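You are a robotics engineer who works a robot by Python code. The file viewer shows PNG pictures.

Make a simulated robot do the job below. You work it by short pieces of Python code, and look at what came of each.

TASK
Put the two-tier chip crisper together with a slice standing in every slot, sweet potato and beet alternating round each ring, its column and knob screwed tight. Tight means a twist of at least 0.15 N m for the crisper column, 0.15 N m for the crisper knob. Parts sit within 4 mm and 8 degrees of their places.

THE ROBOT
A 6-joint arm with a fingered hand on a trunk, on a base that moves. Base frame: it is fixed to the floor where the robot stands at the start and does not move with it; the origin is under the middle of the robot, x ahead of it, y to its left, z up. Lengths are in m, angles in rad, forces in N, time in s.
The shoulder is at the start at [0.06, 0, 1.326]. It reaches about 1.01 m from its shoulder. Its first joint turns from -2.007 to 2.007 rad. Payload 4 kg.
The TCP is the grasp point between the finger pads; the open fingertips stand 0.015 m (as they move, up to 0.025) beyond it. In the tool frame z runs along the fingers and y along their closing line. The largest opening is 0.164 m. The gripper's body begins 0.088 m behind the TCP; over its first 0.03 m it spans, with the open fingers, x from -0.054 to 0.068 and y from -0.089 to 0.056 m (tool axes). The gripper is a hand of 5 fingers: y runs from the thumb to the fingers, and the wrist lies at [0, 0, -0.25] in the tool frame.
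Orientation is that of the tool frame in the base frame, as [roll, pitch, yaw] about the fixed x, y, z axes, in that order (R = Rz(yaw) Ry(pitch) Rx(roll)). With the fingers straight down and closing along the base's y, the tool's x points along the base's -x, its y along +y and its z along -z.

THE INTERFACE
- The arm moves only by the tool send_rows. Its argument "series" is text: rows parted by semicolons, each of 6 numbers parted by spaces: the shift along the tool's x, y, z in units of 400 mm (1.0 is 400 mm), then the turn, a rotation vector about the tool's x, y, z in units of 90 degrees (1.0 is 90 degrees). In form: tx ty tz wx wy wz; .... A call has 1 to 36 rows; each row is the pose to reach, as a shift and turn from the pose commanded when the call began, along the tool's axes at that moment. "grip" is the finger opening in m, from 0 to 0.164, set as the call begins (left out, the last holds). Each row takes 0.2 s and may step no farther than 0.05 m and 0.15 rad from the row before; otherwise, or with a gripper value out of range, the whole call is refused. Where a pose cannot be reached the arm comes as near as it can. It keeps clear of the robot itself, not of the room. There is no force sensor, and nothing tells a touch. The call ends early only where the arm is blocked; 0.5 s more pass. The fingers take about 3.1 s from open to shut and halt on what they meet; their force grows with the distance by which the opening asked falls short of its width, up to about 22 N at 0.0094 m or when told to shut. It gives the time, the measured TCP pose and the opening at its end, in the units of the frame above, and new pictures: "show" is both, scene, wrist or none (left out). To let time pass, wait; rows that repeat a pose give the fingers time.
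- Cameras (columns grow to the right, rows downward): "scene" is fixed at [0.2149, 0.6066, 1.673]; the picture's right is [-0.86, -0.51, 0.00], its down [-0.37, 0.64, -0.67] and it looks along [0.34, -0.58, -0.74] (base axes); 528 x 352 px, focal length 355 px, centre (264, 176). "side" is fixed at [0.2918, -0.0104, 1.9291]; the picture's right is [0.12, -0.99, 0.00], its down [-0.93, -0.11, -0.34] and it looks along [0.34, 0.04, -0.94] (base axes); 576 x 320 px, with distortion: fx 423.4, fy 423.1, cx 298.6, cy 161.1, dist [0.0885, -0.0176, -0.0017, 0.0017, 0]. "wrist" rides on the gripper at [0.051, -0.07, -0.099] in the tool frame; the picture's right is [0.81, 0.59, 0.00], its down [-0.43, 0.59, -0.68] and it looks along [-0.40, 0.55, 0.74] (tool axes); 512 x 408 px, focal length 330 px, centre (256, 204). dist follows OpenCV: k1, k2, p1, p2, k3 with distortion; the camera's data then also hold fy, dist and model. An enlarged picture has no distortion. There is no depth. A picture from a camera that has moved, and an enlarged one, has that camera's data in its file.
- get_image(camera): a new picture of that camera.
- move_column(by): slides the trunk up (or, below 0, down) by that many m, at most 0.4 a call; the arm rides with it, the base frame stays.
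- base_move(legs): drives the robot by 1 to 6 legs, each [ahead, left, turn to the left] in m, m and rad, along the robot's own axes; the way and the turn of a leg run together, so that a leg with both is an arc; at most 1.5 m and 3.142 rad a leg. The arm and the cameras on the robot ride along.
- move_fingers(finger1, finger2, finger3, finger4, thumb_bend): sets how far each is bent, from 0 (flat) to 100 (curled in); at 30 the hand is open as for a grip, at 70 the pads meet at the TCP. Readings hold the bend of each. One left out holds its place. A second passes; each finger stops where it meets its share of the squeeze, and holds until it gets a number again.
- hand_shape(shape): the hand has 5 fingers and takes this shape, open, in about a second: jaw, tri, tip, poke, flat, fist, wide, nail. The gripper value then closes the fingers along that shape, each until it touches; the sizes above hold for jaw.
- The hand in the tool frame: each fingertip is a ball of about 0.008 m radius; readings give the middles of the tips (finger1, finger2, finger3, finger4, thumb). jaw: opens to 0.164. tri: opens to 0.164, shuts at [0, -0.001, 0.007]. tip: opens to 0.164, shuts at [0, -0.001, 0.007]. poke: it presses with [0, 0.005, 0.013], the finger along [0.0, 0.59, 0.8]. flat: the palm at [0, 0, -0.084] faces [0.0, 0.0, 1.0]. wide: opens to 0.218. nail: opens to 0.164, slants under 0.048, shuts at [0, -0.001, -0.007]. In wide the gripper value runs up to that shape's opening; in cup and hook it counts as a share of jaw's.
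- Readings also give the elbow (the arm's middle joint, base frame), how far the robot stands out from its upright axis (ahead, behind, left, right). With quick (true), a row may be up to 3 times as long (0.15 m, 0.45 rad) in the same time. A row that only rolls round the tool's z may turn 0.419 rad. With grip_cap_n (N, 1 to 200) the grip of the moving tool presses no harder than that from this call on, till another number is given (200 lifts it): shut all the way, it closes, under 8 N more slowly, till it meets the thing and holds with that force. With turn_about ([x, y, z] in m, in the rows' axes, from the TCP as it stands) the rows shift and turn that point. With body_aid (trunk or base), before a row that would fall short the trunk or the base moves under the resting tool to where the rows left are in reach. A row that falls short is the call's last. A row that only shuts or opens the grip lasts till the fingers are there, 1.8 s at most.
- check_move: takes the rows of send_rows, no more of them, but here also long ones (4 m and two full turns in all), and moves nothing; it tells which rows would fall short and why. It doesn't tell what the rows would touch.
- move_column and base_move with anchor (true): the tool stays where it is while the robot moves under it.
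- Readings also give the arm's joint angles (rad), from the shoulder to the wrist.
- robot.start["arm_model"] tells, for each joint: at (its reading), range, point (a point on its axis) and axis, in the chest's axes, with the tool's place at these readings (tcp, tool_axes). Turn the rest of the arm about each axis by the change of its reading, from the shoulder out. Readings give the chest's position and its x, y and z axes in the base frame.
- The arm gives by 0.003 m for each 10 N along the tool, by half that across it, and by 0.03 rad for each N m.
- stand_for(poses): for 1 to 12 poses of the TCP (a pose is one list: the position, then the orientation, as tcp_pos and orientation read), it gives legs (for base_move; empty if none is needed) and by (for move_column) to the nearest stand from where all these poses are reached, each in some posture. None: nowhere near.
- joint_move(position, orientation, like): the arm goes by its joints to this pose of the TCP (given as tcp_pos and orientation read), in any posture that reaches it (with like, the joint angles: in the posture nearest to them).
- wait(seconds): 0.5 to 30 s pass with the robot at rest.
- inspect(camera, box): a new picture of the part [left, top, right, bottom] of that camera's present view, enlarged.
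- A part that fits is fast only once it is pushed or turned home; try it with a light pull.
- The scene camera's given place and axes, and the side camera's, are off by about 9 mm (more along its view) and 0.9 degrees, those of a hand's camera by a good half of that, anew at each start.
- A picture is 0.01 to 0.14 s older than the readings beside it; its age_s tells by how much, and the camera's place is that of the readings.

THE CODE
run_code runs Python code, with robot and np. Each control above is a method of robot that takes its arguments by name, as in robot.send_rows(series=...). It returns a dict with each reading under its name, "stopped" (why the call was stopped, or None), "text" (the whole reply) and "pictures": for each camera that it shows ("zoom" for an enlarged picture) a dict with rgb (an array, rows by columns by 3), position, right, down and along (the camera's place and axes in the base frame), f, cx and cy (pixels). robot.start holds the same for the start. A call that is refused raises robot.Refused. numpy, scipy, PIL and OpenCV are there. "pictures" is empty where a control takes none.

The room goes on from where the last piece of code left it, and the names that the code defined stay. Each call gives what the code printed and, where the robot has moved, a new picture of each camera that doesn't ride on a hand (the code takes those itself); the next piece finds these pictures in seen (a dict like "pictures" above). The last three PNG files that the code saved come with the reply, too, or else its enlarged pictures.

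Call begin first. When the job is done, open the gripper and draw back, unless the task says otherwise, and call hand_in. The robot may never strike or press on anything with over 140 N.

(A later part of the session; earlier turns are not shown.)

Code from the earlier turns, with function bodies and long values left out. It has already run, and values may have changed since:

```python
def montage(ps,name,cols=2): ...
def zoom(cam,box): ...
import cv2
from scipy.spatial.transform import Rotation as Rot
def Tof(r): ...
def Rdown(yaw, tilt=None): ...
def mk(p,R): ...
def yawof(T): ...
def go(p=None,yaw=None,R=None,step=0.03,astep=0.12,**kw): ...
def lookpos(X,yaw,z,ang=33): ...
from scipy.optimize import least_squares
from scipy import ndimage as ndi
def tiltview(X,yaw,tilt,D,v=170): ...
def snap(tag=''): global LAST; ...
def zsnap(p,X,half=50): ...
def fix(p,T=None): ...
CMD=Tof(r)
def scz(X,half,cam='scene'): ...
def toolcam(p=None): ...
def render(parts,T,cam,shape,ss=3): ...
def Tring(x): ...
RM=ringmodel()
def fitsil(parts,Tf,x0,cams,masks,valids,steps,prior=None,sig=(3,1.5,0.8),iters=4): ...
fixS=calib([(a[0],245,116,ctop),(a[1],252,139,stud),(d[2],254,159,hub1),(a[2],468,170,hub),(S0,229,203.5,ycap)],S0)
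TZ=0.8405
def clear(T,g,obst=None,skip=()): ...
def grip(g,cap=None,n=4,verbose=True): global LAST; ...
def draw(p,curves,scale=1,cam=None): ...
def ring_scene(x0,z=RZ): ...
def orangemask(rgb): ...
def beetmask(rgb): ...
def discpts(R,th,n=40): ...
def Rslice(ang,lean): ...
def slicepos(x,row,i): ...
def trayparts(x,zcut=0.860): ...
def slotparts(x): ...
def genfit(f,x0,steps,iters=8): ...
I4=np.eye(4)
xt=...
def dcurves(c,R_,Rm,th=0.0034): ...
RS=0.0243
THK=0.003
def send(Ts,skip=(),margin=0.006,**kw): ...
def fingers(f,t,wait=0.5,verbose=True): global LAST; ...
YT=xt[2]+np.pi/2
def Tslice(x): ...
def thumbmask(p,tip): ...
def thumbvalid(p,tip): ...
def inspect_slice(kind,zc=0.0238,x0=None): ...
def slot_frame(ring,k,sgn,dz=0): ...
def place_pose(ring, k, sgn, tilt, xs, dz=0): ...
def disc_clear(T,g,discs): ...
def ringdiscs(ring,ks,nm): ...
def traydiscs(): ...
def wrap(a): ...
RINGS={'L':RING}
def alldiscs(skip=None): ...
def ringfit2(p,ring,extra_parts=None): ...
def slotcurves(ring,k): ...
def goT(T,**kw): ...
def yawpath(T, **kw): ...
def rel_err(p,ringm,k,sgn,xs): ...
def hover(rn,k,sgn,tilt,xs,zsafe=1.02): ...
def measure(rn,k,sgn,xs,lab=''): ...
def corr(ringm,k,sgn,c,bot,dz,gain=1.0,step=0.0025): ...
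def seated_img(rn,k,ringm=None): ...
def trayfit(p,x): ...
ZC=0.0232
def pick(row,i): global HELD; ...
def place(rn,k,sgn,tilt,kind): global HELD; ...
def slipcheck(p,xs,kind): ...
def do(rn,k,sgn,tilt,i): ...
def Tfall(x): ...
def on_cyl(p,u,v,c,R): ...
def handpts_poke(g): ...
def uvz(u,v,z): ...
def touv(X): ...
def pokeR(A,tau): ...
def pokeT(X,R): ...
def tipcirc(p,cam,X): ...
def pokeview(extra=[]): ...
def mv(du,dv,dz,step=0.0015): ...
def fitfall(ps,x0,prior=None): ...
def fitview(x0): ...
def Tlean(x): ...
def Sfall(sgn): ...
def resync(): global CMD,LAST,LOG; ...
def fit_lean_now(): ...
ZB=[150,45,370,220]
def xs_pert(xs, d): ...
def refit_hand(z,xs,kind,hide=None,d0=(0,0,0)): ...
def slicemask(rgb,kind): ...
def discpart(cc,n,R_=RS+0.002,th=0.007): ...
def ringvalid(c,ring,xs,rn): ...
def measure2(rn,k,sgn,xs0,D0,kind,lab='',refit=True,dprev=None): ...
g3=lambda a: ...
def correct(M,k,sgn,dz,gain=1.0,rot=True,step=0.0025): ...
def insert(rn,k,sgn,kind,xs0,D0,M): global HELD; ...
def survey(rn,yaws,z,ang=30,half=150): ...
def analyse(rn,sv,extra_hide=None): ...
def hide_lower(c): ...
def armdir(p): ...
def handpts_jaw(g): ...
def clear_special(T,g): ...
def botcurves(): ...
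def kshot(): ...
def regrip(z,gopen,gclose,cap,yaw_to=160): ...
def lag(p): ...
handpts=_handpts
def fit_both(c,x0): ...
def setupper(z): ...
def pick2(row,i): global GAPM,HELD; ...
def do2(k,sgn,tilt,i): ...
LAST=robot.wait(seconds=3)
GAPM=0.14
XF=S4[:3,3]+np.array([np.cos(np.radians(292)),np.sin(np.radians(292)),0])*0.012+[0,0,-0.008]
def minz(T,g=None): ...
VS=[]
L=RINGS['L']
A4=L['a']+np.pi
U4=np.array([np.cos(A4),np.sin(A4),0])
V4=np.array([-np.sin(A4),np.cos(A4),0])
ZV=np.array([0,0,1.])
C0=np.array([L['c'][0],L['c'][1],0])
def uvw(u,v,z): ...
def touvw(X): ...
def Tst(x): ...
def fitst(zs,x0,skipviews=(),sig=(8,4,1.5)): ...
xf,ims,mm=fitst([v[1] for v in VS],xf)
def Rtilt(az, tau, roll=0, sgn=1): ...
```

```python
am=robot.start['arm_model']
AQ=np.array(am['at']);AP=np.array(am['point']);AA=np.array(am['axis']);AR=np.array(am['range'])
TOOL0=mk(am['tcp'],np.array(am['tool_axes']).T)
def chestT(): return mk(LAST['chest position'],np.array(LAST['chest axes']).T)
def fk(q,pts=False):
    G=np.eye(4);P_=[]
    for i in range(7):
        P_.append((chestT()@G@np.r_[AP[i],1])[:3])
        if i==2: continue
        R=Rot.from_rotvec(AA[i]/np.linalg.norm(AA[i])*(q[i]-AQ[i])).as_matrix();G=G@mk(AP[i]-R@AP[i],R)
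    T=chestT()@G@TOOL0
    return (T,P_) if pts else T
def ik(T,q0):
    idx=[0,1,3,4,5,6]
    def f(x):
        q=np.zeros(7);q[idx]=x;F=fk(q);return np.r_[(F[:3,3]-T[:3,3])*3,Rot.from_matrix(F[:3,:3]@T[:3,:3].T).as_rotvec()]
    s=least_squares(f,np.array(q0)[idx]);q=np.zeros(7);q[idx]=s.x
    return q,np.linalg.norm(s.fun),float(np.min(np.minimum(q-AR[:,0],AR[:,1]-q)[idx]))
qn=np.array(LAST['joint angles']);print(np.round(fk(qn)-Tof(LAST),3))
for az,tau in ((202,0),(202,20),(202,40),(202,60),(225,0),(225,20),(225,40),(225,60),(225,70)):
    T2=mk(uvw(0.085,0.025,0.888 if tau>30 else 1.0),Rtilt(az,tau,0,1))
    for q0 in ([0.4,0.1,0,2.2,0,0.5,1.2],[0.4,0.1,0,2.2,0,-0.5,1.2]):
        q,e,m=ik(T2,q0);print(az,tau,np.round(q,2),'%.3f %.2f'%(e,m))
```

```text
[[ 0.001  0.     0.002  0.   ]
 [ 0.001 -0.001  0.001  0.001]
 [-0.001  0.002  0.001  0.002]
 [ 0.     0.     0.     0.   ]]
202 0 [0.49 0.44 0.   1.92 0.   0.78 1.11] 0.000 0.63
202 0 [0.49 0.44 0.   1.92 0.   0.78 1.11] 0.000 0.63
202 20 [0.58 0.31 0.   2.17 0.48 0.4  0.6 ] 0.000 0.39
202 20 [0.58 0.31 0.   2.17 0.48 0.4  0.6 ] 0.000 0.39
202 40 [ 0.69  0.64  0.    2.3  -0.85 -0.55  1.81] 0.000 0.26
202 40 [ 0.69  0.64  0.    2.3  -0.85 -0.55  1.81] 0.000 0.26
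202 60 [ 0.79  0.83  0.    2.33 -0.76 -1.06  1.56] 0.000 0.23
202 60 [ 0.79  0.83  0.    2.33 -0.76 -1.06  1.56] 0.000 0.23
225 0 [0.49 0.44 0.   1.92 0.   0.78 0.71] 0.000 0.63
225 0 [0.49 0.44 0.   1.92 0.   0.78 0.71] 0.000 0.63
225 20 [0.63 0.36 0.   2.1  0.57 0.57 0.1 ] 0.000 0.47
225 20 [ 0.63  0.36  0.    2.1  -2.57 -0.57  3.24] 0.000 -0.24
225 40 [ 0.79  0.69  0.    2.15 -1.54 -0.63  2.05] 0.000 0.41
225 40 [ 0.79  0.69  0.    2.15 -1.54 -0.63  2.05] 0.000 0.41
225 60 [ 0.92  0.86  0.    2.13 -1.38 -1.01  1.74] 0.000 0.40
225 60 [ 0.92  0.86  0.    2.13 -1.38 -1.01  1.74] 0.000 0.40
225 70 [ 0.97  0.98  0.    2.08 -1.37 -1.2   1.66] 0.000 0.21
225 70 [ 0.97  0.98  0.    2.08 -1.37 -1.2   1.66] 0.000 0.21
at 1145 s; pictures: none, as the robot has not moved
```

```python
go([0.62,-0.06,1.12],verbose=False)
yawpath(mk([0.66,-0.06,1.12],Rdown(np.radians(225+90))))
print(clear(mk([0.66,-0.06,1.12],Rtilt(225,60)),0.14))
goT(mk([0.66,-0.06,1.12],Rtilt(225,60)),astep=0.06)
FP=[]
def fing(f1,f2,f3,f4,t,wait=0.5,verbose=False):
    global LAST
    robot.move_fingers(finger1=f1,finger2=f2,finger3=f3,finger4=f4,thumb_bend=t);LAST=robot.wait(seconds=wait)
    if verbose: print(LAST['bend'],LAST['fingertips'])
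    return LAST
for b in (0,50,60,70,85,100):
    fing(0,67.5,67.5,b,65,2.5,True);T=Tof(LAST)
    FP.append((b,T,np.array(LAST['fingertips']),scz((T@[0,0,-0.04,1])[:3],50)))
montage([f[3] for f in FP],'a.png',3)
```

```text
at [ 0.6581 -0.06    1.1195] yaw -45.0 res mm [-1.9  0.  -0.5] mrad [ 3.2  4.7 -0.4] gap 0.1382 q [0.497, 0.316, 0.0, 1.756, 0.003, 1.073, 0.703]
('upper', 0.0562)
at [ 0.6588 -0.0612  1.1198] yaw -45.0 res mm [-1.2 -1.2 -0.2] mrad [ 5.4 -1.4 -3.5] gap 0.1382 q [0.904, 0.267, 0.0, 2.203, 1.442, 0.991, -0.778]
[0.0, 67.0, 67.0, 0.0, 65.0] [[0.1122, -0.0373, -0.0103], [0.0079, 0.0124, 0.0066], [-0.0085, 0.0125, 0.0073], [-0.1134, -0.0363, -0.0111], [-0.0005, -0.0179, 0.0056]]
[0.0, 67.0, 67.0, 49.0, 65.0] [[0.1122, -0.0373, -0.0103], [0.0079, 0.0124, 0.0066], [-0.0085, 0.0125, 0.0073], [-0.0492, -0.0161, 0.0076], [-0.0005, -0.0179, 0.0056]]
[0.0, 67.0, 67.0, 60.0, 65.0] [[0.1122, -0.0373, -0.0103], [0.0079, 0.0124, 0.0066], [-0.0085, 0.0125, 0.0073], [-0.0268, -0.0087, 0.0062], [-0.0005, -0.0179, 0.0056]]
[0.0, 67.0, 67.0, 70.0, 65.0] [[0.1122, -0.0373, -0.0103], [0.0079, 0.0124, 0.0066], [-0.0085, 0.0125, 0.0073], [-0.0071, -0.0037, 0.0074], [-0.0005, -0.0179, 0.0056]]
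[0.0, 67.0, 67.0, 85.0, 65.0] [[0.1122, -0.0373, -0.0103], [0.0089, 0.0121, 0.0076], [-0.0085, 0.0125, 0.0073], [0.0129, 0.0048, -0.0174], [-0.0005, -0.0179, 0.0056]]
[0.0, 67.0, 67.0, 100.0, 65.0] [[0.1122, -0.0373, -0.0103], [0.0089, 0.0121, 0.0076], [-0.0085, 0.0125, 0.0073], [0.0198, 0.0069, -0.0472], [-0.0005, -0.0179, 0.0056]]
at 1177 s; pictures: scene, side, a.png
```

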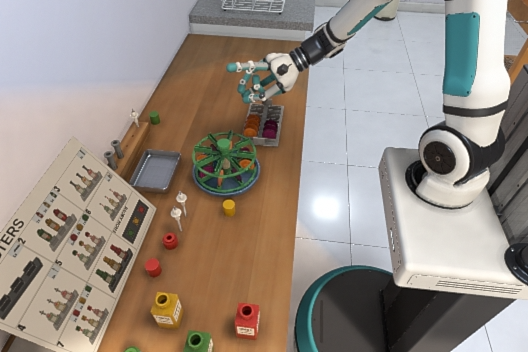

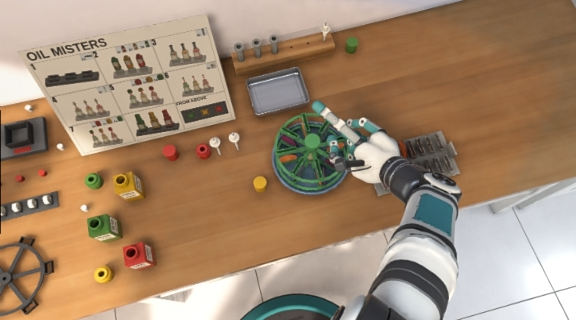

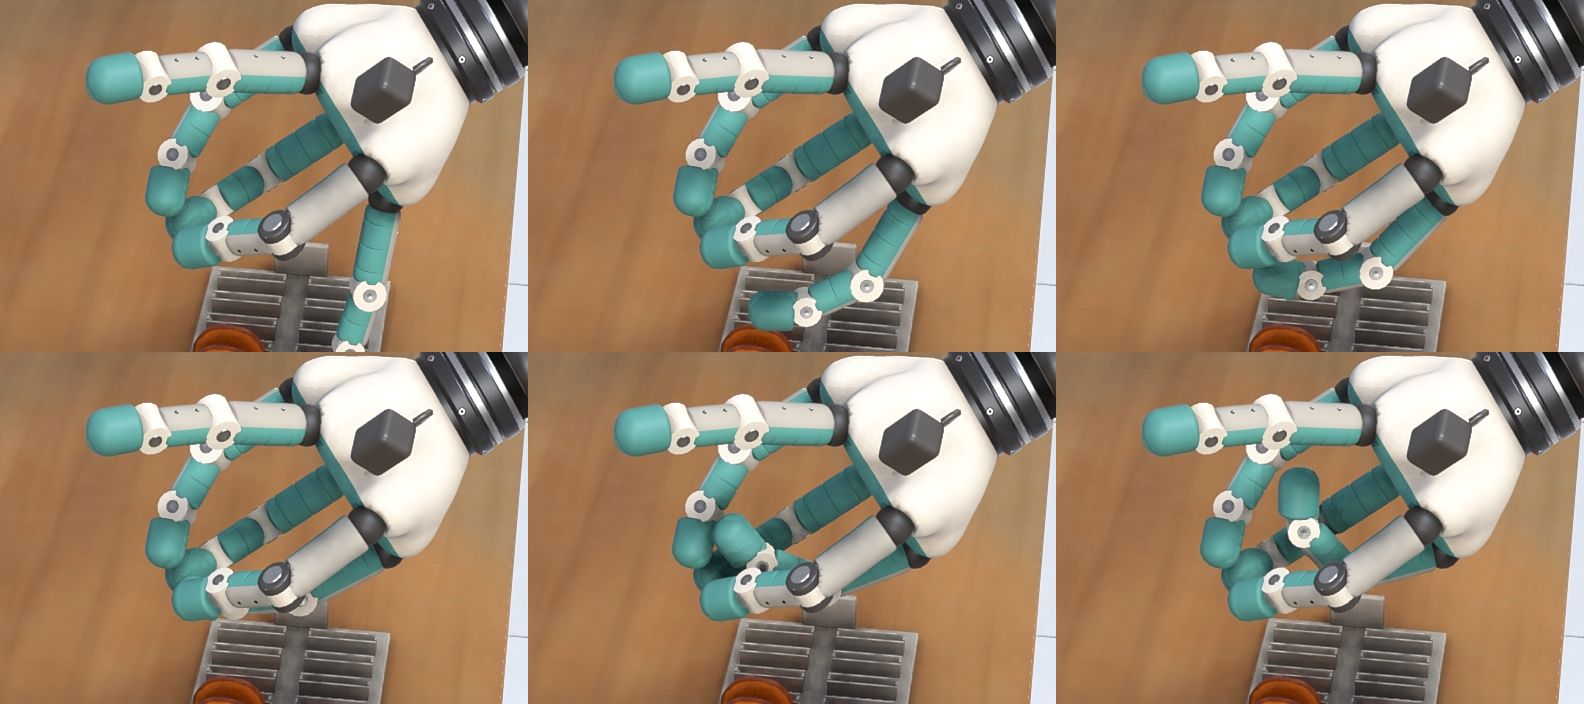

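```python
def onfinger(fp,u,v,ang,off):
    b,T,tips,z=fp;c=fixS(z);d=np.array([np.cos(np.radians(ang)),np.sin(np.radians(ang)),0]);n=np.array([-d[1],d[0],0])
    Ti=np.linalg.inv(T);o=(Ti@np.r_[c['position'],1])[:3];r=Ti[:3,:3]@(c['along']+c['right']*(u-c['cx'])/c['f']+c['down']*(v-c['cy'])/c['f'])
    s=np.sign(o@n);t=(s*off-o@n)/(r@n);X=o+t*r;return np.round(np.array([X@d,X[2]])*1e3,1)
for i,nm,u,v,off in [(0,'base',384,197,0),(0,'pip',370,296,.009),(1,'pip',338,286,.009),(1,'dip',278,312,.009),(1,'tip',238,311,0),(2,'pip',320,273,.009),(2,'dip',254,285,.009),(3,'pip',302,250,.009),(4,'dip',234,210,.009),(4,'tip',206,180,0),(5,'dip',247,180,.009),(5,'tip',243,134,0)]:
    t=FP[i][2][3];print(FP[i][0],nm,onfinger(FP[i],u,v,198,off),'tip read',round(np.hypot(*t[:2])*1e3*np.sign(-t[0]),1),t[2]*1e3)
print('thumb',[onfinger(FP[0],u,v,270,off) for u,v,off in [(367,172,0),(273,226,.0105),(218,228,.0095),(190,249,0)]])
print('f2',[onfinger(FP[0],u,v,54,off) for u,v,off in [(205,97,.009),(172,154,.009),(164,198,0)]])
```

```text
0 base [ 44.  -85.6] tip read 119.1 -11.1
0 pip [ 82.2 -53.4] tip read 119.1 -11.1
50 pip [ 68.2 -42.3] tip read 51.8 7.6
50 dip [62.9 -8.8] tip read 51.8 7.6
50 tip [54.1  9.6] tip read 51.8 7.6
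60 pip [ 57.  -38.1] tip read 28.2 6.2
60 dip [43.5 -6.3] tip read 28.2 6.2
70 pip [ 41.3 -36.8] tip read 8.0 7.4
85 dip [  4.3 -19.2] tip read -13.8 -17.4
85 tip [-13.7 -14.7] tip read -13.8 -17.4
100 dip [ -5.  -32.9] tip read -21.0 -47.199999999999996
100 tip [-23.  -42.8] tip read -21.0 -47.199999999999996
thumb [array([ 43.9, -87.1]), array([ 54. , -36.3]), array([ 30.2, -10.5]), array([19.3,  9. ])]
f2 [array([ 47.1, -34.8]), array([31.7, -6.2]), array([17.9,  9.7])]
at 1177 s; pictures: none, as the robot has not moved
```

```python
import linecache
from scipy.spatial import cKDTree
def fingerchain(ang,b,thumb=False):
    d=np.array([np.cos(np.radians(ang)),np.sin(np.radians(ang)),0])
    B=[0,30,50,60,67.5,70,85,100]
    tip=[(119,-11),(90,7),(52,7.5),(28,6.5),(14,7.2),(8,7.4),(-13.8,-17.4),(-21,-47)]
    dip=[(104,-29),(88,-13),(61.5,-11),(42.5,-8.5),(29,-8.5),(24,-7.5),(4,-21.5),(-4,-36)]
    pip=[(81,-55.5),(78,-50),(67,-44.5),(56,-40),(44.5,-38),(40,-38.5),(33,-39),(29,-40)]
    g=lambda L_:np.array([np.interp(b,B,[l[j] for l in L_]) for j in (0,1)])*1e-3
    t,k1,k2=g(tip),g(dip),g(pip)
    if thumb: t=t+[-0.001,-0.001];k1=k1+[-0.004,-0.004];k2=k2+[0.004,0]
    return [d*p[0]+[0,0,p[1]] for p in (t,k1,k2,np.array([0.044,-0.088]))]
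def handpts_b(b,lab=False):
    P=[];L_=[]
    for j,(ang,bb) in enumerate(zip((-18,54,126,198,270),b)):
        K=fingerchain(ang,bb,j==4);RR=[0.0082,0.0095,0.0105,0.011] if j<4 else [0.0082,0.010,0.012,0.012]
        for i in range(3):
            for s in np.linspace(0,1,7): P.append(list(K[i]*(1-s)+K[i+1]*s)+[RR[i]*(1-s)+RR[i+1]*s]);L_.append('f%d.%d'%(j+1,i))
    P+=[[0,0,-0.13,0.056],[0.058,-0.08,-0.112,0.025]];L_+=['palm','cam']
    return (np.array(P),L_) if lab else np.array(P)
def boxcloud(r0,r1,hw,z0,z1,a,c,h=0.0012):
    G=np.stack(np.meshgrid(np.arange(r0,r1+1e-6,h),np.linspace(-hw,hw,9),np.linspace(z0,z1,max(2,int((z1-z0)/h)))),-1).reshape(-1,3)
    return G@Rot.from_euler('z',a).as_matrix().T+c
def anncloud(r0,r1,z0,z1,c):
    G=np.stack(np.meshgrid(np.linspace(r0,r1,6),np.linspace(0,2*np.pi,500),np.linspace(z0,z1,4)),-1).reshape(-1,3)
    return np.c_[G[:,0]*np.cos(G[:,1]),G[:,0]*np.sin(G[:,1]),G[:,2]]+c
def ringcloud(r):
    return np.vstack([boxcloud(0.04,0.092,0.0051,0,0.0171,r['a']+k*np.pi/4,r['c']) for k in range(8)]+[boxcloud(0.014,0.04,0.005,0,0.0034,r['a']+k*np.pi/4,r['c']) for k in range(8)]+[anncloud(0.089,0.096,0,0.0034,r['c'])])
TREES={'U':cKDTree(ringcloud(RINGS['U'])),'L':cKDTree(ringcloud(RINGS['L'])),'plate':cKDTree(anncloud(0.1,0.106,0.845,0.8584,C0)),'knob':cKDTree(np.vstack([anncloud(0.005,0.019,0.93,0.968,C0)]+[anncloud(0.013,0.0135,z,z+0.006,C0) for z in np.arange(0.86,0.93,0.008)]))}
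def fullclear(T,b,extra={},skip=(),top=3):
    P,L_=handpts_b(b,True);X=P[:,:3]@T[:3,:3].T+T[:3,3];out=[]
    def add(nm,d): j=np.argmin(d);out.append((round(float(d[j])*1e3,1),nm,L_[j]))
    for nm,t in TREES.items():
        if nm not in skip: add(nm,t.query(X)[0]-P[:,3])
    add('table',X[:,2]-P[:,3]-TZ)
    for nm,(c,n) in dict(alldiscs(),**extra).items():
        if nm in skip: continue
        d=X-c;h=d@n;rr=np.linalg.norm(d-np.outer(h,n),axis=1);add(nm,np.hypot(np.maximum(rr-RS,0),np.maximum(np.abs(h)-THK/2,0))-P[:,3])
    return sorted(out)[:top]
def Sstate(u,v,psi,lam):
    R=np.stack([U4,V4,ZV],1)@Rot.from_euler('z',np.radians(psi)).as_matrix()@Rot.from_euler('x',-np.radians(lam)).as_matrix()
    return mk(uvw(u,v,0.8525)+R[:,2]*RS,R)
def pinchT(S,tau,rho=0.016):
    t=np.radians(tau);d=S[:3,0]*np.sin(t)+S[:3,2]*np.cos(t);y=S[:3,1];z=-d
    return mk(S[:3,3]+d*(rho+0.007),np.stack([np.cross(y,z),y,z],1))
for psi in (-7,5,15,22):
    for lam in (0,15,25,35):
        S=Sstate(0.068,0.016,psi,lam);best=max(((fullclear(pinchT(S,tau),[0,68.5,68.5,100,68]),tau) for tau in range(40,95,5)),key=lambda r:r[0][0][0])
        print(psi,lam,best)
```

```text
-7 0 ([(-8.5, 'L4', 'f5.0'), (-3.3, 'U', 'f2.1'), (3.2, 'L', 'f5.0')], 50)
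-7 15 ([(-4.7, 'L4', 'f5.0'), (-4.2, 'U', 'f5.1'), (7.9, 'L', 'f5.0')], 45)
-7 25 ([(2.0, 'L4', 'f5.0'), (2.2, 'L', 'f3.0'), (3.1, 'U', 'f5.1')], 55)
-7 35 ([(-0.2, 'L', 'f3.0'), (0.7, 'U', 'f5.1'), (1.0, 'plate', 'f3.0')], 50)
5 0 ([(-6.3, 'L4', 'f5.0'), (-4.6, 'L', 'f5.0'), (-1.2, 'plate', 'f3.0')], 80)
5 15 ([(-0.3, 'L4', 'f5.0'), (3.2, 'U', 'f5.1'), (7.0, 'L', 'f3.0')], 50)
5 25 ([(1.4, 'L', 'f3.0'), (2.9, 'plate', 'f3.0'), (5.1, 'U', 'f5.1')], 55)
5 35 ([(-1.0, 'L', 'f3.0'), (0.1, 'plate', 'f3.0'), (1.5, 'U', 'f5.1')], 50)
15 0 ([(-2.7, 'L4', 'f5.0'), (-2.2, 'L', 'f5.0'), (1.6, 'plate', 'f3.0')], 75)
15 15 ([(3.9, 'L4', 'f5.0'), (4.0, 'L5', 'f2.0'), (4.7, 'L', 'f3.0')], 55)
15 25 ([(-1.2, 'L5', 'f2.0'), (0.7, 'L', 'f3.0'), (2.1, 'plate', 'f3.0')], 55)
15 35 ([(-3.4, 'L', 'f3.0'), (-3.3, 'L5', 'f2.0'), (-3.1, 'plate', 'f3.0')], 55)
22 0 ([(-0.1, 'L4', 'f5.0'), (0.4, 'L', 'f5.0'), (4.6, 'plate', 'f3.0')], 70)
22 15 ([(1.4, 'L5', 'f2.0'), (2.0, 'L', 'f3.0'), (4.2, 'plate', 'f3.0')], 60)
22 25 ([(-4.0, 'L', 'f3.0'), (-3.7, 'plate', 'f3.0'), (-1.9, 'L5', 'f2.0')], 65)
22 35 ([(-6.5, 'plate', 'f3.0'), (-6.3, 'L', 'f3.0'), (-6.3, 'L5', 'f2.0')], 60)
at 1177 s; pictures: none, as the robot has not moved
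```

```python
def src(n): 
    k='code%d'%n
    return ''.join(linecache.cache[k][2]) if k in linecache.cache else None
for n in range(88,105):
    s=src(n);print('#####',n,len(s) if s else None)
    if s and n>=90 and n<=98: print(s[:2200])
```

```text
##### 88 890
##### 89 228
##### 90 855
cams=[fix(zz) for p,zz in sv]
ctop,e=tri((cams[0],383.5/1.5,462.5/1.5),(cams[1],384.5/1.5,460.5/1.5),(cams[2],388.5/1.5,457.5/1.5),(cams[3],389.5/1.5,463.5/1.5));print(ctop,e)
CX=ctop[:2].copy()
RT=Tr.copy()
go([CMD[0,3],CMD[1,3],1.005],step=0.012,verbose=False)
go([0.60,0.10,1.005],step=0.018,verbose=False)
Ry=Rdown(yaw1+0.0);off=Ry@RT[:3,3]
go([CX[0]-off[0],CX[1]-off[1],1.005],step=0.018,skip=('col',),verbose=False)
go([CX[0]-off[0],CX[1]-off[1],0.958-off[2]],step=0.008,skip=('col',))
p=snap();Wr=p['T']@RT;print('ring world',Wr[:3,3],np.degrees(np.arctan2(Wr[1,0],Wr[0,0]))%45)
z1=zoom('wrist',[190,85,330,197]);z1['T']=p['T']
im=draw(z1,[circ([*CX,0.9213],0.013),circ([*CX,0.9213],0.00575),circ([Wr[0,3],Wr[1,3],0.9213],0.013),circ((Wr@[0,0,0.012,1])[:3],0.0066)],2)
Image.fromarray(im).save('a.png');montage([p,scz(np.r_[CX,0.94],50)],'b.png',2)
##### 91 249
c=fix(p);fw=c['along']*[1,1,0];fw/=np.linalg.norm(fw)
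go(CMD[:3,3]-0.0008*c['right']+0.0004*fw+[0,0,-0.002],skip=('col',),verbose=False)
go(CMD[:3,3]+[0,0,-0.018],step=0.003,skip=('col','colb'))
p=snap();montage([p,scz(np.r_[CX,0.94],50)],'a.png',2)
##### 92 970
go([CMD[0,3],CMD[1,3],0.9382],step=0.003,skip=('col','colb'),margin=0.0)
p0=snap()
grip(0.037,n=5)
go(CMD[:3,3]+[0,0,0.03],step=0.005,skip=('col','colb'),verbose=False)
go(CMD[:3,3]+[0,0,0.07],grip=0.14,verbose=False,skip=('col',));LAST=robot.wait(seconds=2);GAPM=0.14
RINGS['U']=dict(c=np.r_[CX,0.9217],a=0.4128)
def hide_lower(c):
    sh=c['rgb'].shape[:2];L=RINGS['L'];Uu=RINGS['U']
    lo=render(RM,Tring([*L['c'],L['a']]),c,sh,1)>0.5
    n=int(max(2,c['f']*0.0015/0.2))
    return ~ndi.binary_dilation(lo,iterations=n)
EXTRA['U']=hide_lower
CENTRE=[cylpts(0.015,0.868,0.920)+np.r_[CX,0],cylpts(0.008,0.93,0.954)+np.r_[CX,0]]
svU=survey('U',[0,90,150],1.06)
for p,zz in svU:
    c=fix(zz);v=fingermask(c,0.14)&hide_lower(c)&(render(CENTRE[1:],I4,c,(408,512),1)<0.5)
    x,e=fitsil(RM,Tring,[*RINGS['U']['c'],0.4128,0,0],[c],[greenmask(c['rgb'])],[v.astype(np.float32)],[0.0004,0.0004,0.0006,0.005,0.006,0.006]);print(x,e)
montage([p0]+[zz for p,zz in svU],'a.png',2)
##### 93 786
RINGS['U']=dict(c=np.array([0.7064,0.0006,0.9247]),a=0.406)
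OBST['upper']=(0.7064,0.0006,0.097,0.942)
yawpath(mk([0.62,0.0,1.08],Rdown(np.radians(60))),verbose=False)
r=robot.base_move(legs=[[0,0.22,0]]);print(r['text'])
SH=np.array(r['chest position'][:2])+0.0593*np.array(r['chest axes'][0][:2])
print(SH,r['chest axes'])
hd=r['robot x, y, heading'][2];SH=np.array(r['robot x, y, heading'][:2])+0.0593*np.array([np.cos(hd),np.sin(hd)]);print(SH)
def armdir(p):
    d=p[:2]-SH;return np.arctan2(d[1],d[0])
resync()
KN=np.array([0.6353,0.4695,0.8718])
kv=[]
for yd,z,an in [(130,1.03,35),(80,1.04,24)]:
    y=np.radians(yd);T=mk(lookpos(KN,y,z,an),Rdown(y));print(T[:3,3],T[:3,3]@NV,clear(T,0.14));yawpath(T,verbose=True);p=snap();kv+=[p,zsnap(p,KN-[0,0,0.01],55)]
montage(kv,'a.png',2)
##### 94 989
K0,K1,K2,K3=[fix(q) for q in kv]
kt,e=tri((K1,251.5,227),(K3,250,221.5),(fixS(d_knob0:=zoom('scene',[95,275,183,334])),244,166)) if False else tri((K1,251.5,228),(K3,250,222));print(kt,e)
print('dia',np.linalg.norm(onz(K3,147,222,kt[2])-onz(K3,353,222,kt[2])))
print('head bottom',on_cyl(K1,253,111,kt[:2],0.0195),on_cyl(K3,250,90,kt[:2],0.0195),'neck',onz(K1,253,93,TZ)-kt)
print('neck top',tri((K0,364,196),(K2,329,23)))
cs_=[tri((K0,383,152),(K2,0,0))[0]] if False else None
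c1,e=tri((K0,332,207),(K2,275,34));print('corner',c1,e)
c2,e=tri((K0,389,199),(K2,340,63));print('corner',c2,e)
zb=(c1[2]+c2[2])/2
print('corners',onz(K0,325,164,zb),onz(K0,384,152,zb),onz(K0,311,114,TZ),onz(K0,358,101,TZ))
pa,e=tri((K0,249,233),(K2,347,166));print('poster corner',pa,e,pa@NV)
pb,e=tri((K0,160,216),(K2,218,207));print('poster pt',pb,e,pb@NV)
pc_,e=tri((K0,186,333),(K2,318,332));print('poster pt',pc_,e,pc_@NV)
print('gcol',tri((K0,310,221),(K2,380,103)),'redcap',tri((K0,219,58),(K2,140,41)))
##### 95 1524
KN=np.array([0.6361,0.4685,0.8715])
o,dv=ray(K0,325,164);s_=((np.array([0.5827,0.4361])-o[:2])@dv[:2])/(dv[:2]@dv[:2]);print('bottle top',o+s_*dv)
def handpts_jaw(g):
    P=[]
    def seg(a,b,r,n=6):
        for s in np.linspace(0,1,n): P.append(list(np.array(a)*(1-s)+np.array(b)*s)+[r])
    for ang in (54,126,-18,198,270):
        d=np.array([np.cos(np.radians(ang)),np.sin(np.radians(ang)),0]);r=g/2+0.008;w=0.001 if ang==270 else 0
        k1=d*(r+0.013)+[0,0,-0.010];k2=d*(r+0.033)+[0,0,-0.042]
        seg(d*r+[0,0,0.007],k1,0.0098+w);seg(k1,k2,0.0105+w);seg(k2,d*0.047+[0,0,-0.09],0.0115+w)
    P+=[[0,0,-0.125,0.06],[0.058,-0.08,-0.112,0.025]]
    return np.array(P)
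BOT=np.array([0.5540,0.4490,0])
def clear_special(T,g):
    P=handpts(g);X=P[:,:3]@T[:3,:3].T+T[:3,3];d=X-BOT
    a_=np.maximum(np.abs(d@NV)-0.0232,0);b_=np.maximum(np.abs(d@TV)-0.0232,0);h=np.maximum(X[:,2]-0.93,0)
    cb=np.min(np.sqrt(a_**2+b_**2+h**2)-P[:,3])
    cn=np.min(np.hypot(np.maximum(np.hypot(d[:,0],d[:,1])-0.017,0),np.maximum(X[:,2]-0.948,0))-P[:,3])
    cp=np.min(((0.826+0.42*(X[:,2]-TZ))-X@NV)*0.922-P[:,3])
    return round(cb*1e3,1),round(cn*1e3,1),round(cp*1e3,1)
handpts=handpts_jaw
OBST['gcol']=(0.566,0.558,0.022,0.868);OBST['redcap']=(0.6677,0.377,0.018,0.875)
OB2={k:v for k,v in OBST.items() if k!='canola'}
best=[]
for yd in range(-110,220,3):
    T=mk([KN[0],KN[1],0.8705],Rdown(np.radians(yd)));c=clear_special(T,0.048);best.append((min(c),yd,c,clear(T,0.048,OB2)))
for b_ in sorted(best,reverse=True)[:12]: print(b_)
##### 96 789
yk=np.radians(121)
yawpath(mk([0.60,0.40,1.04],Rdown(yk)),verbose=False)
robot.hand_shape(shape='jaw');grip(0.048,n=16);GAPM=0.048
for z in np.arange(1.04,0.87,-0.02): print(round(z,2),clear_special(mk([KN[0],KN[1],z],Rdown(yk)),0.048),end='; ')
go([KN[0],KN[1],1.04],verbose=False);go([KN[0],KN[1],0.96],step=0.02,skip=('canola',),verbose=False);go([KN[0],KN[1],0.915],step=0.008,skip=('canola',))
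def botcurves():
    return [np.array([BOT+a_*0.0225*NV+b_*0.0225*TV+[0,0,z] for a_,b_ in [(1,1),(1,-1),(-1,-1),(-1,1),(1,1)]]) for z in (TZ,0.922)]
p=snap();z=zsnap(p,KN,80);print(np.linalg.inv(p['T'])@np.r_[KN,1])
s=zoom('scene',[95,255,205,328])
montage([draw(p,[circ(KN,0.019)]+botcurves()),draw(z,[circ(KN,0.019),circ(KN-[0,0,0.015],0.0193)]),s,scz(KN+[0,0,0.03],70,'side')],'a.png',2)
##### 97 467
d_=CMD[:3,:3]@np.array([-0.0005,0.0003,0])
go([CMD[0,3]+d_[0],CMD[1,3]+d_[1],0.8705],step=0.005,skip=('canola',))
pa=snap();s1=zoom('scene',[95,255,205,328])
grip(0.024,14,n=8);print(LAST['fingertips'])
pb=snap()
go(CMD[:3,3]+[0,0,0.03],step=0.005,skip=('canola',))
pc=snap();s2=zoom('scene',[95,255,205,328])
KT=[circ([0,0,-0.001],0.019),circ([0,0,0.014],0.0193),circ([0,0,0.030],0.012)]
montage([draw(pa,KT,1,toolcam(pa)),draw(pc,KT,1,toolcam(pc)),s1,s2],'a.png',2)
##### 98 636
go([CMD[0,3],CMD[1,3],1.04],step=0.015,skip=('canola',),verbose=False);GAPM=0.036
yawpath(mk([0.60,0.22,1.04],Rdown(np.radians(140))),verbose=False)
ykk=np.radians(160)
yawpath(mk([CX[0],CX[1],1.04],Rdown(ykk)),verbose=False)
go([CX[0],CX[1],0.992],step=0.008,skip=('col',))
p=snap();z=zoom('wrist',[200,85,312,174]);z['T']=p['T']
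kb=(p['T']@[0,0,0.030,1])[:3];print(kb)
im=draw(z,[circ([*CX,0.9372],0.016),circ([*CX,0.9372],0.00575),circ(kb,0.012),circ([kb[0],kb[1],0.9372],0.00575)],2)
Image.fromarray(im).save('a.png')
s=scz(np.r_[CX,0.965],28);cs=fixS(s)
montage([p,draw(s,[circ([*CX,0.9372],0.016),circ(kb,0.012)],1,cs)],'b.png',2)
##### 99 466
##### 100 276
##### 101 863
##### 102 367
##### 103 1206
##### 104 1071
at 1177 s; pictures: none, as the robot has not moved
```

```python
TREES['colm']=cKDTree(np.vstack([anncloud(0.013,0.0135,z,z+0.006,C0) for z in np.arange(0.86,0.917,0.008)]+[anncloud(0.005,0.006,z,z+0.006,C0) for z in np.arange(0.92,0.947,0.008)]))
for psi in (-7,0,8):
    for lam in (15,20,25):
        for tau in (0,15,30):
            S=Sstate(0.068,0.016,psi,lam);T=pinchT(S,tau,0.016)
            print(psi,lam,tau,fullclear(T,[100,68.5,68.5,100,68],skip=('U','knob'),top=3))
```

```text
-7 15 0 [(-9.7, 'L5', 'f2.1'), (-1.6, 'L4', 'f5.0'), (9.9, 'L', 'f2.0')]
-7 15 15 [(-2.7, 'L5', 'f2.1'), (-2.6, 'L4', 'f5.0'), (12.5, 'L', 'f5.0')]
-7 15 30 [(-3.7, 'L4', 'f5.0'), (5.5, 'L5', 'f2.0'), (10.7, 'L', 'f5.0')]
-7 20 0 [(-9.5, 'L5', 'f2.0'), (3.6, 'L4', 'f5.0'), (6.9, 'L', 'f2.0')]
-7 20 15 [(-4.9, 'L5', 'f2.0'), (2.5, 'L4', 'f5.0'), (10.5, 'L', 'f2.0')]
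-7 20 30 [(0.9, 'L4', 'f5.0'), (3.5, 'L5', 'f2.0'), (11.0, 'L', 'f3.0')]
-7 25 0 [(-9.3, 'L5', 'f2.0'), (3.8, 'L', 'f2.0'), (8.8, 'L4', 'f5.0')]
-7 25 15 [(-6.9, 'L5', 'f2.0'), (7.1, 'L', 'f2.0'), (7.6, 'L4', 'f5.0')]
-7 25 30 [(2.2, 'L5', 'f2.0'), (5.7, 'L4', 'f5.0'), (9.1, 'L', 'f3.0')]
0 15 0 [(-9.5, 'L5', 'f2.0'), (-1.6, 'L4', 'f5.0'), (9.3, 'L', 'f2.0')]
0 15 15 [(-6.7, 'L5', 'f2.1'), (-1.6, 'L4', 'f5.0'), (12.4, 'L', 'f2.0')]
0 15 30 [(-1.8, 'L4', 'f5.0'), (1.6, 'L5', 'f2.0'), (11.2, 'L', 'f5.0')]
0 20 0 [(-9.3, 'L5', 'f2.0'), (3.6, 'L4', 'f5.0'), (6.3, 'L', 'f2.0')]
0 20 15 [(-8.0, 'L5', 'f2.0'), (3.5, 'L4', 'f5.0'), (9.3, 'L', 'f2.0')]
0 20 30 [(-1.2, 'L5', 'f2.0'), (2.8, 'L4', 'f5.0'), (11.0, 'L', 'f3.0')]
0 25 0 [(-9.1, 'L5', 'f2.0'), (3.1, 'L', 'f2.0'), (8.8, 'L4', 'f5.0')]
0 25 15 [(-9.5, 'L5', 'f2.0'), (5.9, 'L', 'f2.0'), (8.6, 'L4', 'f5.0')]
0 25 30 [(-3.2, 'L5', 'f2.0'), (7.5, 'L4', 'f5.0'), (8.2, 'L', 'f2.0')]
8 15 0 [(-9.5, 'L5', 'f2.0'), (-1.5, 'L4', 'f5.0'), (8.6, 'L', 'f2.0')]
8 15 15 [(-9.7, 'L5', 'f2.1'), (-0.3, 'L4', 'f5.0'), (11.4, 'L', 'f2.0')]
8 15 30 [(-2.4, 'L5', 'f2.1'), (0.5, 'L4', 'f5.0'), (11.8, 'L', 'f5.0')]
8 20 0 [(-9.3, 'L5', 'f2.0'), (3.6, 'L4', 'f5.0'), (5.6, 'L', 'f2.0')]
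8 20 15 [(-9.5, 'L5', 'f2.0'), (4.6, 'L4', 'f5.0'), (8.1, 'L', 'f2.0')]
8 20 30 [(-5.7, 'L5', 'f2.0'), (5.0, 'L4', 'f5.0'), (10.1, 'L', 'f2.0')]
8 25 0 [(-9.1, 'L5', 'f2.0'), (2.4, 'L', 'f2.0'), (8.8, 'L4', 'f5.0')]
8 25 15 [(-9.3, 'L5', 'f2.0'), (4.7, 'L', 'f2.0'), (9.6, 'L4', 'f5.0')]
8 25 30 [(-8.9, 'L5', 'f2.0'), (6.5, 'L', 'f2.0'), (9.6, 'L4', 'f5.0')]
at 1177 s; pictures: none, as the robot has not moved
```

```python
fing(0,40,40,0,40,1.0)
goT(mk([0.66,-0.06,1.12],Rdown(np.radians(315))),astep=0.06)
robot.send_rows(series='0 0 0 0 0 0',grip=0.14);LAST=robot.wait(seconds=2);print(LAST['shape'],LAST['bend'])
tv3=[]
for yd,z,an in ((59,1.0,30),(149,1.0,33)):
    y=np.radians(yd);X=slicepos(xt,1,4)*[1,1,0]+[0,0,0.858]
    T=mk(lookpos(X,y,z,an),Rdown(y));U=T.copy();U[2,3]=1.06;print(clear(T,0.14))
    yawpath(U,verbose=False);goT(T,verbose=False);p=snap();tv3.append(zsnap(p,X,70))
    go([CMD[0,3],CMD[1,3],1.06],verbose=False)
def traycurves(row,i,z=0.861,hw=0.002,hl=0.026):
    c=slicepos(xt,row,i);R=Rslice(xt[2],0)
    return [np.array([[c[0],c[1],z]+R@[a*hl,b*hw,0] for a,b in ((1,1),(1,-1),(-1,-1),(-1,1),(1,1))])]
montage([draw(z,traycurves(1,4)+dcurves(slicepos(xt,1,2),RS,Rslice(xt[2],0),THK),1.6) for z in tv3],'a.png',2)
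```

```text
at [ 0.6588 -0.0608  1.1201] yaw -45.0 res mm [-1.2 -0.8  0.1] mrad [ 4.  -1.7  1.6] gap 0.1031 q [0.497, 0.314, 0.0, 1.758, 0.007, 1.068, 0.698]
tri [0.0, 36.0, 36.0, 0.0, 37.0]
('upper', 0.1188)
('upper', 0.1592)
Traceback (most recent call last):
  File "code126", line 8, in <module>
    yawpath(U,verbose=False);goT(T,verbose=False);p=snap();tv3.append(zsnap(p,X,70))
    ~~~~~~~^^^^^^^^^^^^^^^^^
  File "code59", line 31, in yawpath
    return send(Ts,**kw)
  File "code53", line 9, in send
    return _send(Ts,**kw)
  File "code18", line 12, in send
    if 'every row is in reach' not in c['text']: raise RuntimeError('unreachable: '+c['text'])
                                                 ^^^^^^^^^^^^^^^^^^^^^^^^^^^^^^^^^^^^^^^^^^^^^
RuntimeError: unreachable: would fall short: row 13 (row 13: joint 6 at its end (1 is at the shoulder); short by 0.006 m and 0.105 rad; no clear posture reaches the last pose from here; it does with the base -0.071 m ahead and -0.071 to the left; it does with the tool turned by [-0.262, -0.07, 0.0] rad about the base axes; with body_aid the robot looks for a place from which the rows are in reach)
fingertips at the last pose, as now bent (base frame): [[0.703, -0.473, 1.069], [0.651, -0.365, 1.051], [0.699, -0.286, 1.052], [0.819, -0.28, 1.07], [0.796, -0.398, 1.051]]
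at 1193 s; pictures: scene, side, 2075_zoom.png
```

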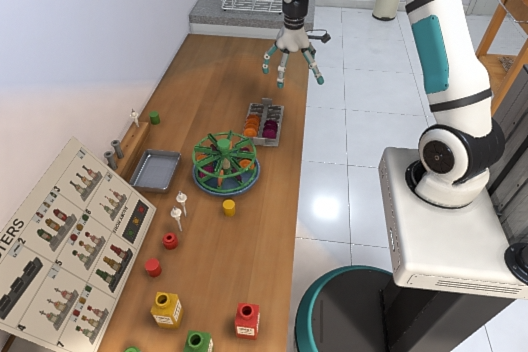

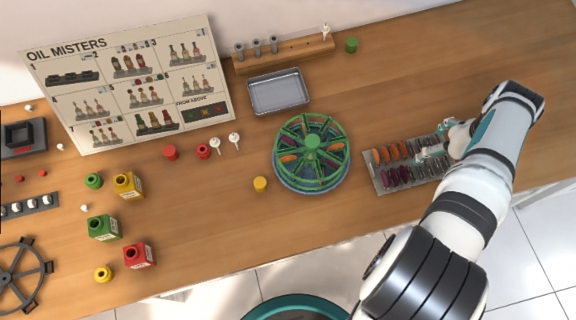

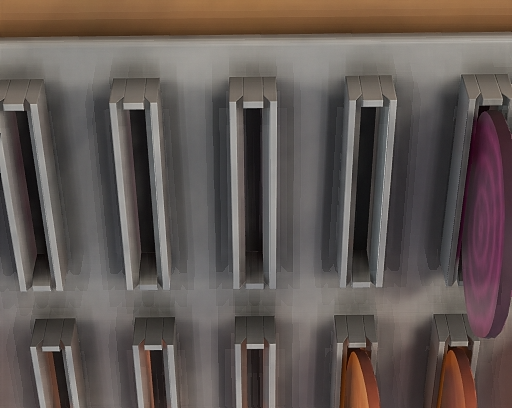

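```python
def pregrasp(row,i,zc=None):
    global GAPM
    zc=zc or ZC
    SP=slicepos(xt,row,i)
    go([CMD[0,3],CMD[1,3],max(CMD[2,3],1.03)],verbose=False)
    yawpath(mk([SP[0],SP[1],1.03],Rdown(YT)),verbose=False)
    r=fingers(67.5,65,0.5,False)
    for it in range(8):
        if LAST['fingertips'][1][1]<0.0135 and LAST['fingertips'][4][1]>-0.021: break
        fingers(67.5,65,1.0,False)
    GAPM=0.014
    go([SP[0],SP[1],0.93],step=0.025,verbose=False);go([SP[0],SP[1],0.908],step=0.007,verbose=False)
    p=snap();d,e=trayfit(p,xt);err=SP+d+[0,0,zc]-p['T'][:3,3]
    print('pick',row,i,'tray off',np.round(d*1e3,1),'move',np.round(err*1e3,1),'e %.0f'%e,[LAST['fingertips'][j] for j in (1,2,4)])
    assert np.abs(d).max()<0.004 and np.abs(err[:2]).max()<0.005 and LAST['fingertips'][1][1]<0.0135
    dz=0.5*err[2]+0.5*(SP[2]+zc-0.908)
    go(CMD[:3,3]+[err[0],err[1],-0.002],step=0.003,verbose=False);go(CMD[:3,3]+[0,0,dz+0.002],step=0.003,verbose=False)
    p=snap();d,e=trayfit(p,xt);st=(np.linalg.inv(p['T'])@np.r_[SP+d,1])[:3];print('  in tool',np.round(st*1e3,1),'tray off',np.round(d*1e3,1))
    if abs(st[1])>0.0012 or abs(st[2]-zc)>0.0012:
        dd=CMD[:3,:3]@np.array([0,st[1],st[2]-zc]);go(CMD[:3,3]+dd,verbose=False);st=st-np.array([0,st[1],st[2]-zc])
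    return st
st=pregrasp(1,2)
fingers(67.5,68,0.5);fingers(70,71,1.0)
go(CMD[:3,3]+[0,0,0.007],step=0.003,verbose=False)
EX=[]
for w in (0.5,10,20):
    LAST=robot.wait(seconds=w);z=zoom('wrist',ZB);EX.append(z);print(LAST['time_s'],LAST['bend'],LAST['finger_gap'],[LAST['fingertips'][j] for j in (1,2,4)])
Tn=Tslice([0,-0.001,0.0235,np.radians(5),0])
montage([draw(z,dcurves(Tn[:3,3],RS,Tn[:3,:3],THK),1,toolcam(z)) for z in EX],'a.png',3)
```

```text
pick 1 2 tray off [ 0.2  0.1 -0.1] move [  1.3  -0.  -12.6] e 19 [[0.0084, 0.0107, 0.0065], [-0.008, 0.0111, 0.0068], [0.0, -0.0182, 0.0063]]
  in tool [ 1.2 -0.6 22.3] tray off [-0.  -0.2 -0. ]
tips [[0.0084, 0.0107, 0.0065], [-0.008, 0.0111, 0.0068], [0.0003, -0.0118, 0.0058]] [0.0, 67.0, 67.0, 9.0, 68.0]
tips [[0.0061, 0.0083, 0.008], [-0.0061, 0.0079, 0.0085], [0.0001, -0.0071, 0.0057]] [0.0, 68.0, 68.0, 9.0, 70.0]
1209.7 [0.0, 68.0, 68.0, 9.0, 69.0] 0.1018 [[0.0066, 0.0081, 0.0072], [-0.0066, 0.0082, 0.0078], [0.0005, -0.008, 0.0069]]
1219.8 [0.0, 69.0, 68.0, 9.0, 70.0] 0.1024 [[0.0063, 0.0083, 0.0074], [-0.0066, 0.0082, 0.0078], [0.0007, -0.0071, 0.007]]
1239.8 [0.0, 69.0, 68.0, 9.0, 70.0] 0.1024 [[0.0063, 0.0083, 0.0074], [-0.0066, 0.0082, 0.0078], [0.0007, -0.0071, 0.007]]
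at 1240 s; pictures: scene, side, a.png
```

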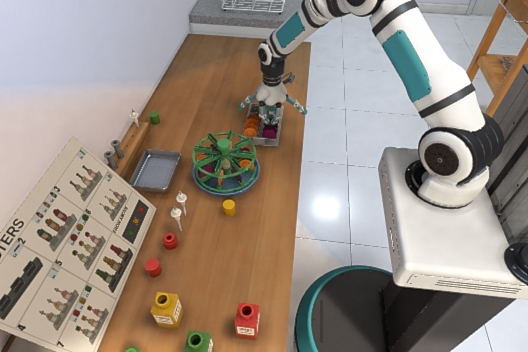

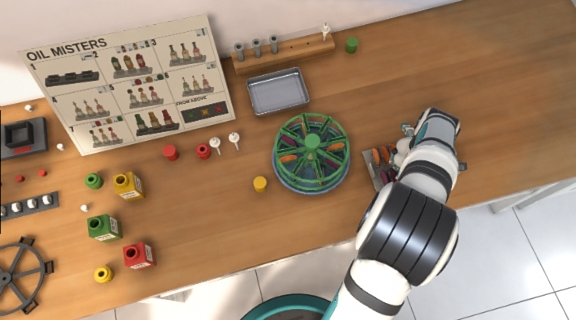

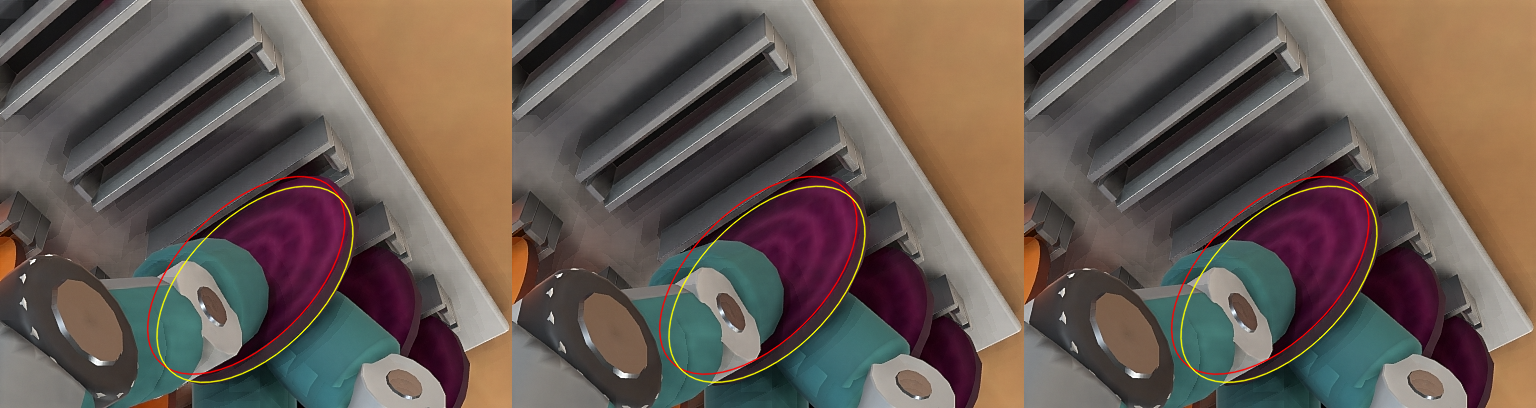

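```python
print(LAST['fingertips'])
go(CMD[:3,3]+[0,0,-0.0068],step=0.003,verbose=False)
fingers(67.5,66,0.5)
EX=[]
def tipsd():
    t=np.array(LAST['fingertips']);return 'dy %.1f dz %.1f mid %.1f'%(((t[1,1]+t[2,1])/2-t[4,1])*1e3,((t[1,2]+t[2,2])/2-t[4,2])*1e3,((t[1,1]+t[2,1])/2+t[4,1])*500)
print(tipsd())
grip(0.0,4,n=10);print(tipsd(),LAST['bend']);EX.append(zoom('wrist',ZB))
LAST=robot.wait(seconds=3);print(tipsd(),LAST['bend']);EX.append(zoom('wrist',ZB))
go(CMD[:3,3]+[0,0,0.007],step=0.003,verbose=False);LAST=robot.wait(seconds=0.5);print(tipsd(),LAST['bend']);EX.append(zoom('wrist',ZB))
montage([draw(z,dcurves(Tn[:3,3],RS,Tn[:3,:3],THK),1,toolcam(z)) for z in EX],'a.png',3)
```

```text
[[0.1122, -0.0373, -0.0103], [0.0063, 0.0083, 0.0074], [-0.0066, 0.0082, 0.0078], [-0.1102, -0.0361, -0.0107], [0.0007, -0.0071, 0.007]]
tips [[0.0089, 0.0119, 0.0057], [-0.0077, 0.0108, 0.0074], [-0.0003, -0.0158, 0.0059]] [0.0, 67.0, 67.0, 9.0, 66.0]
dy 27.2 dz 0.7 mid -2.2
gap 0.0008 [[0.0075, 0.0063, 0.007], [-0.0061, 0.0064, 0.0071], [-0.0004, -0.0096, 0.0063]]
dy 15.9 dz 0.8 mid -1.6 [20.0, 69.0, 69.0, 20.0, 69.0]
dy 15.9 dz 0.8 mid -1.6 [20.0, 69.0, 69.0, 20.0, 69.0]
dy 16.4 dz 1.0 mid -1.9 [20.0, 69.0, 69.0, 20.0, 69.0]
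at 1250 s; pictures: scene, side, a.png
```

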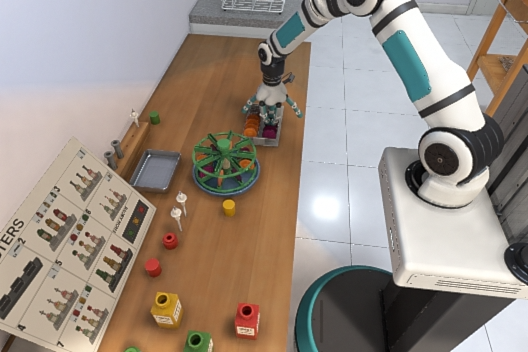

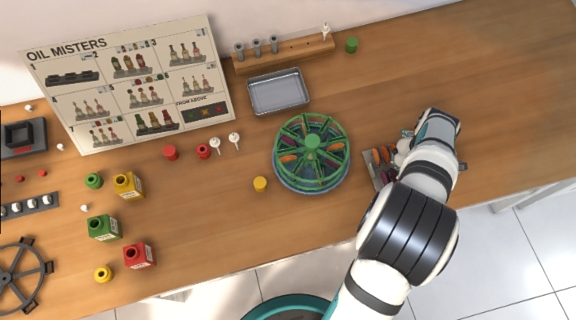

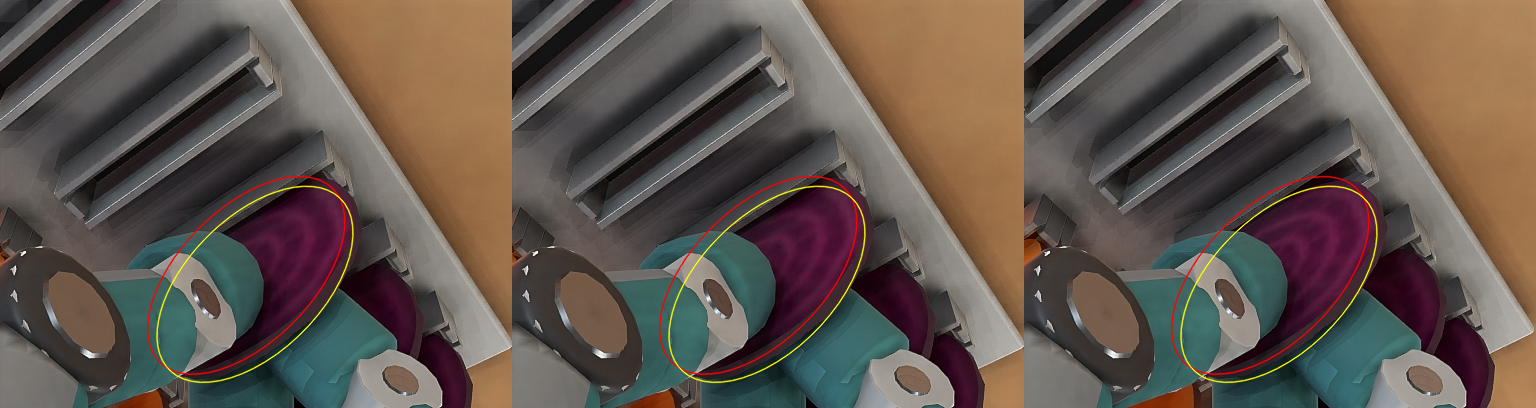

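```python
EX=[]
for cap in (8,14,22):
    grip(0.0,cap,n=6,verbose=False);LAST=robot.wait(seconds=1.5);print(cap,tipsd(),LAST['bend'],LAST['finger_gap'],[LAST['fingertips'][j] for j in (0,1,2,3,4)]);EX.append(zoom('wrist',ZB))
montage([draw(z,dcurves(Tn[:3,3],RS,Tn[:3,:3],THK),1,toolcam(z)) for z in EX],'a.png',3)
```

```text
8 dy 15.1 dz 0.7 mid -2.2 [27.0, 69.0, 69.0, 27.0, 69.0] 0.0001 [[0.0887, -0.0292, 0.0048], [0.0075, 0.0063, 0.007], [-0.0052, 0.0044, 0.0088], [-0.0892, -0.0283, 0.0051], [0.0002, -0.0097, 0.0072]]
14 dy 13.7 dz 1.7 mid -2.3 [27.0, 70.0, 69.0, 27.0, 69.0] 0.0009 [[0.0887, -0.0292, 0.0048], [0.006, 0.0047, 0.0065], [-0.0047, 0.0043, 0.0093], [-0.0892, -0.0283, 0.0051], [-0.0004, -0.0092, 0.0062]]
22 dy 13.6 dz 0.4 mid -2.4 [27.0, 70.0, 70.0, 27.0, 69.0] 0.0002 [[0.0887, -0.0292, 0.0048], [0.0056, 0.0043, 0.0056], [-0.0042, 0.0045, 0.0075], [-0.0892, -0.0283, 0.0051], [-0.0004, -0.0092, 0.0062]]
at 1260 s; pictures: scene, side, a.png
```

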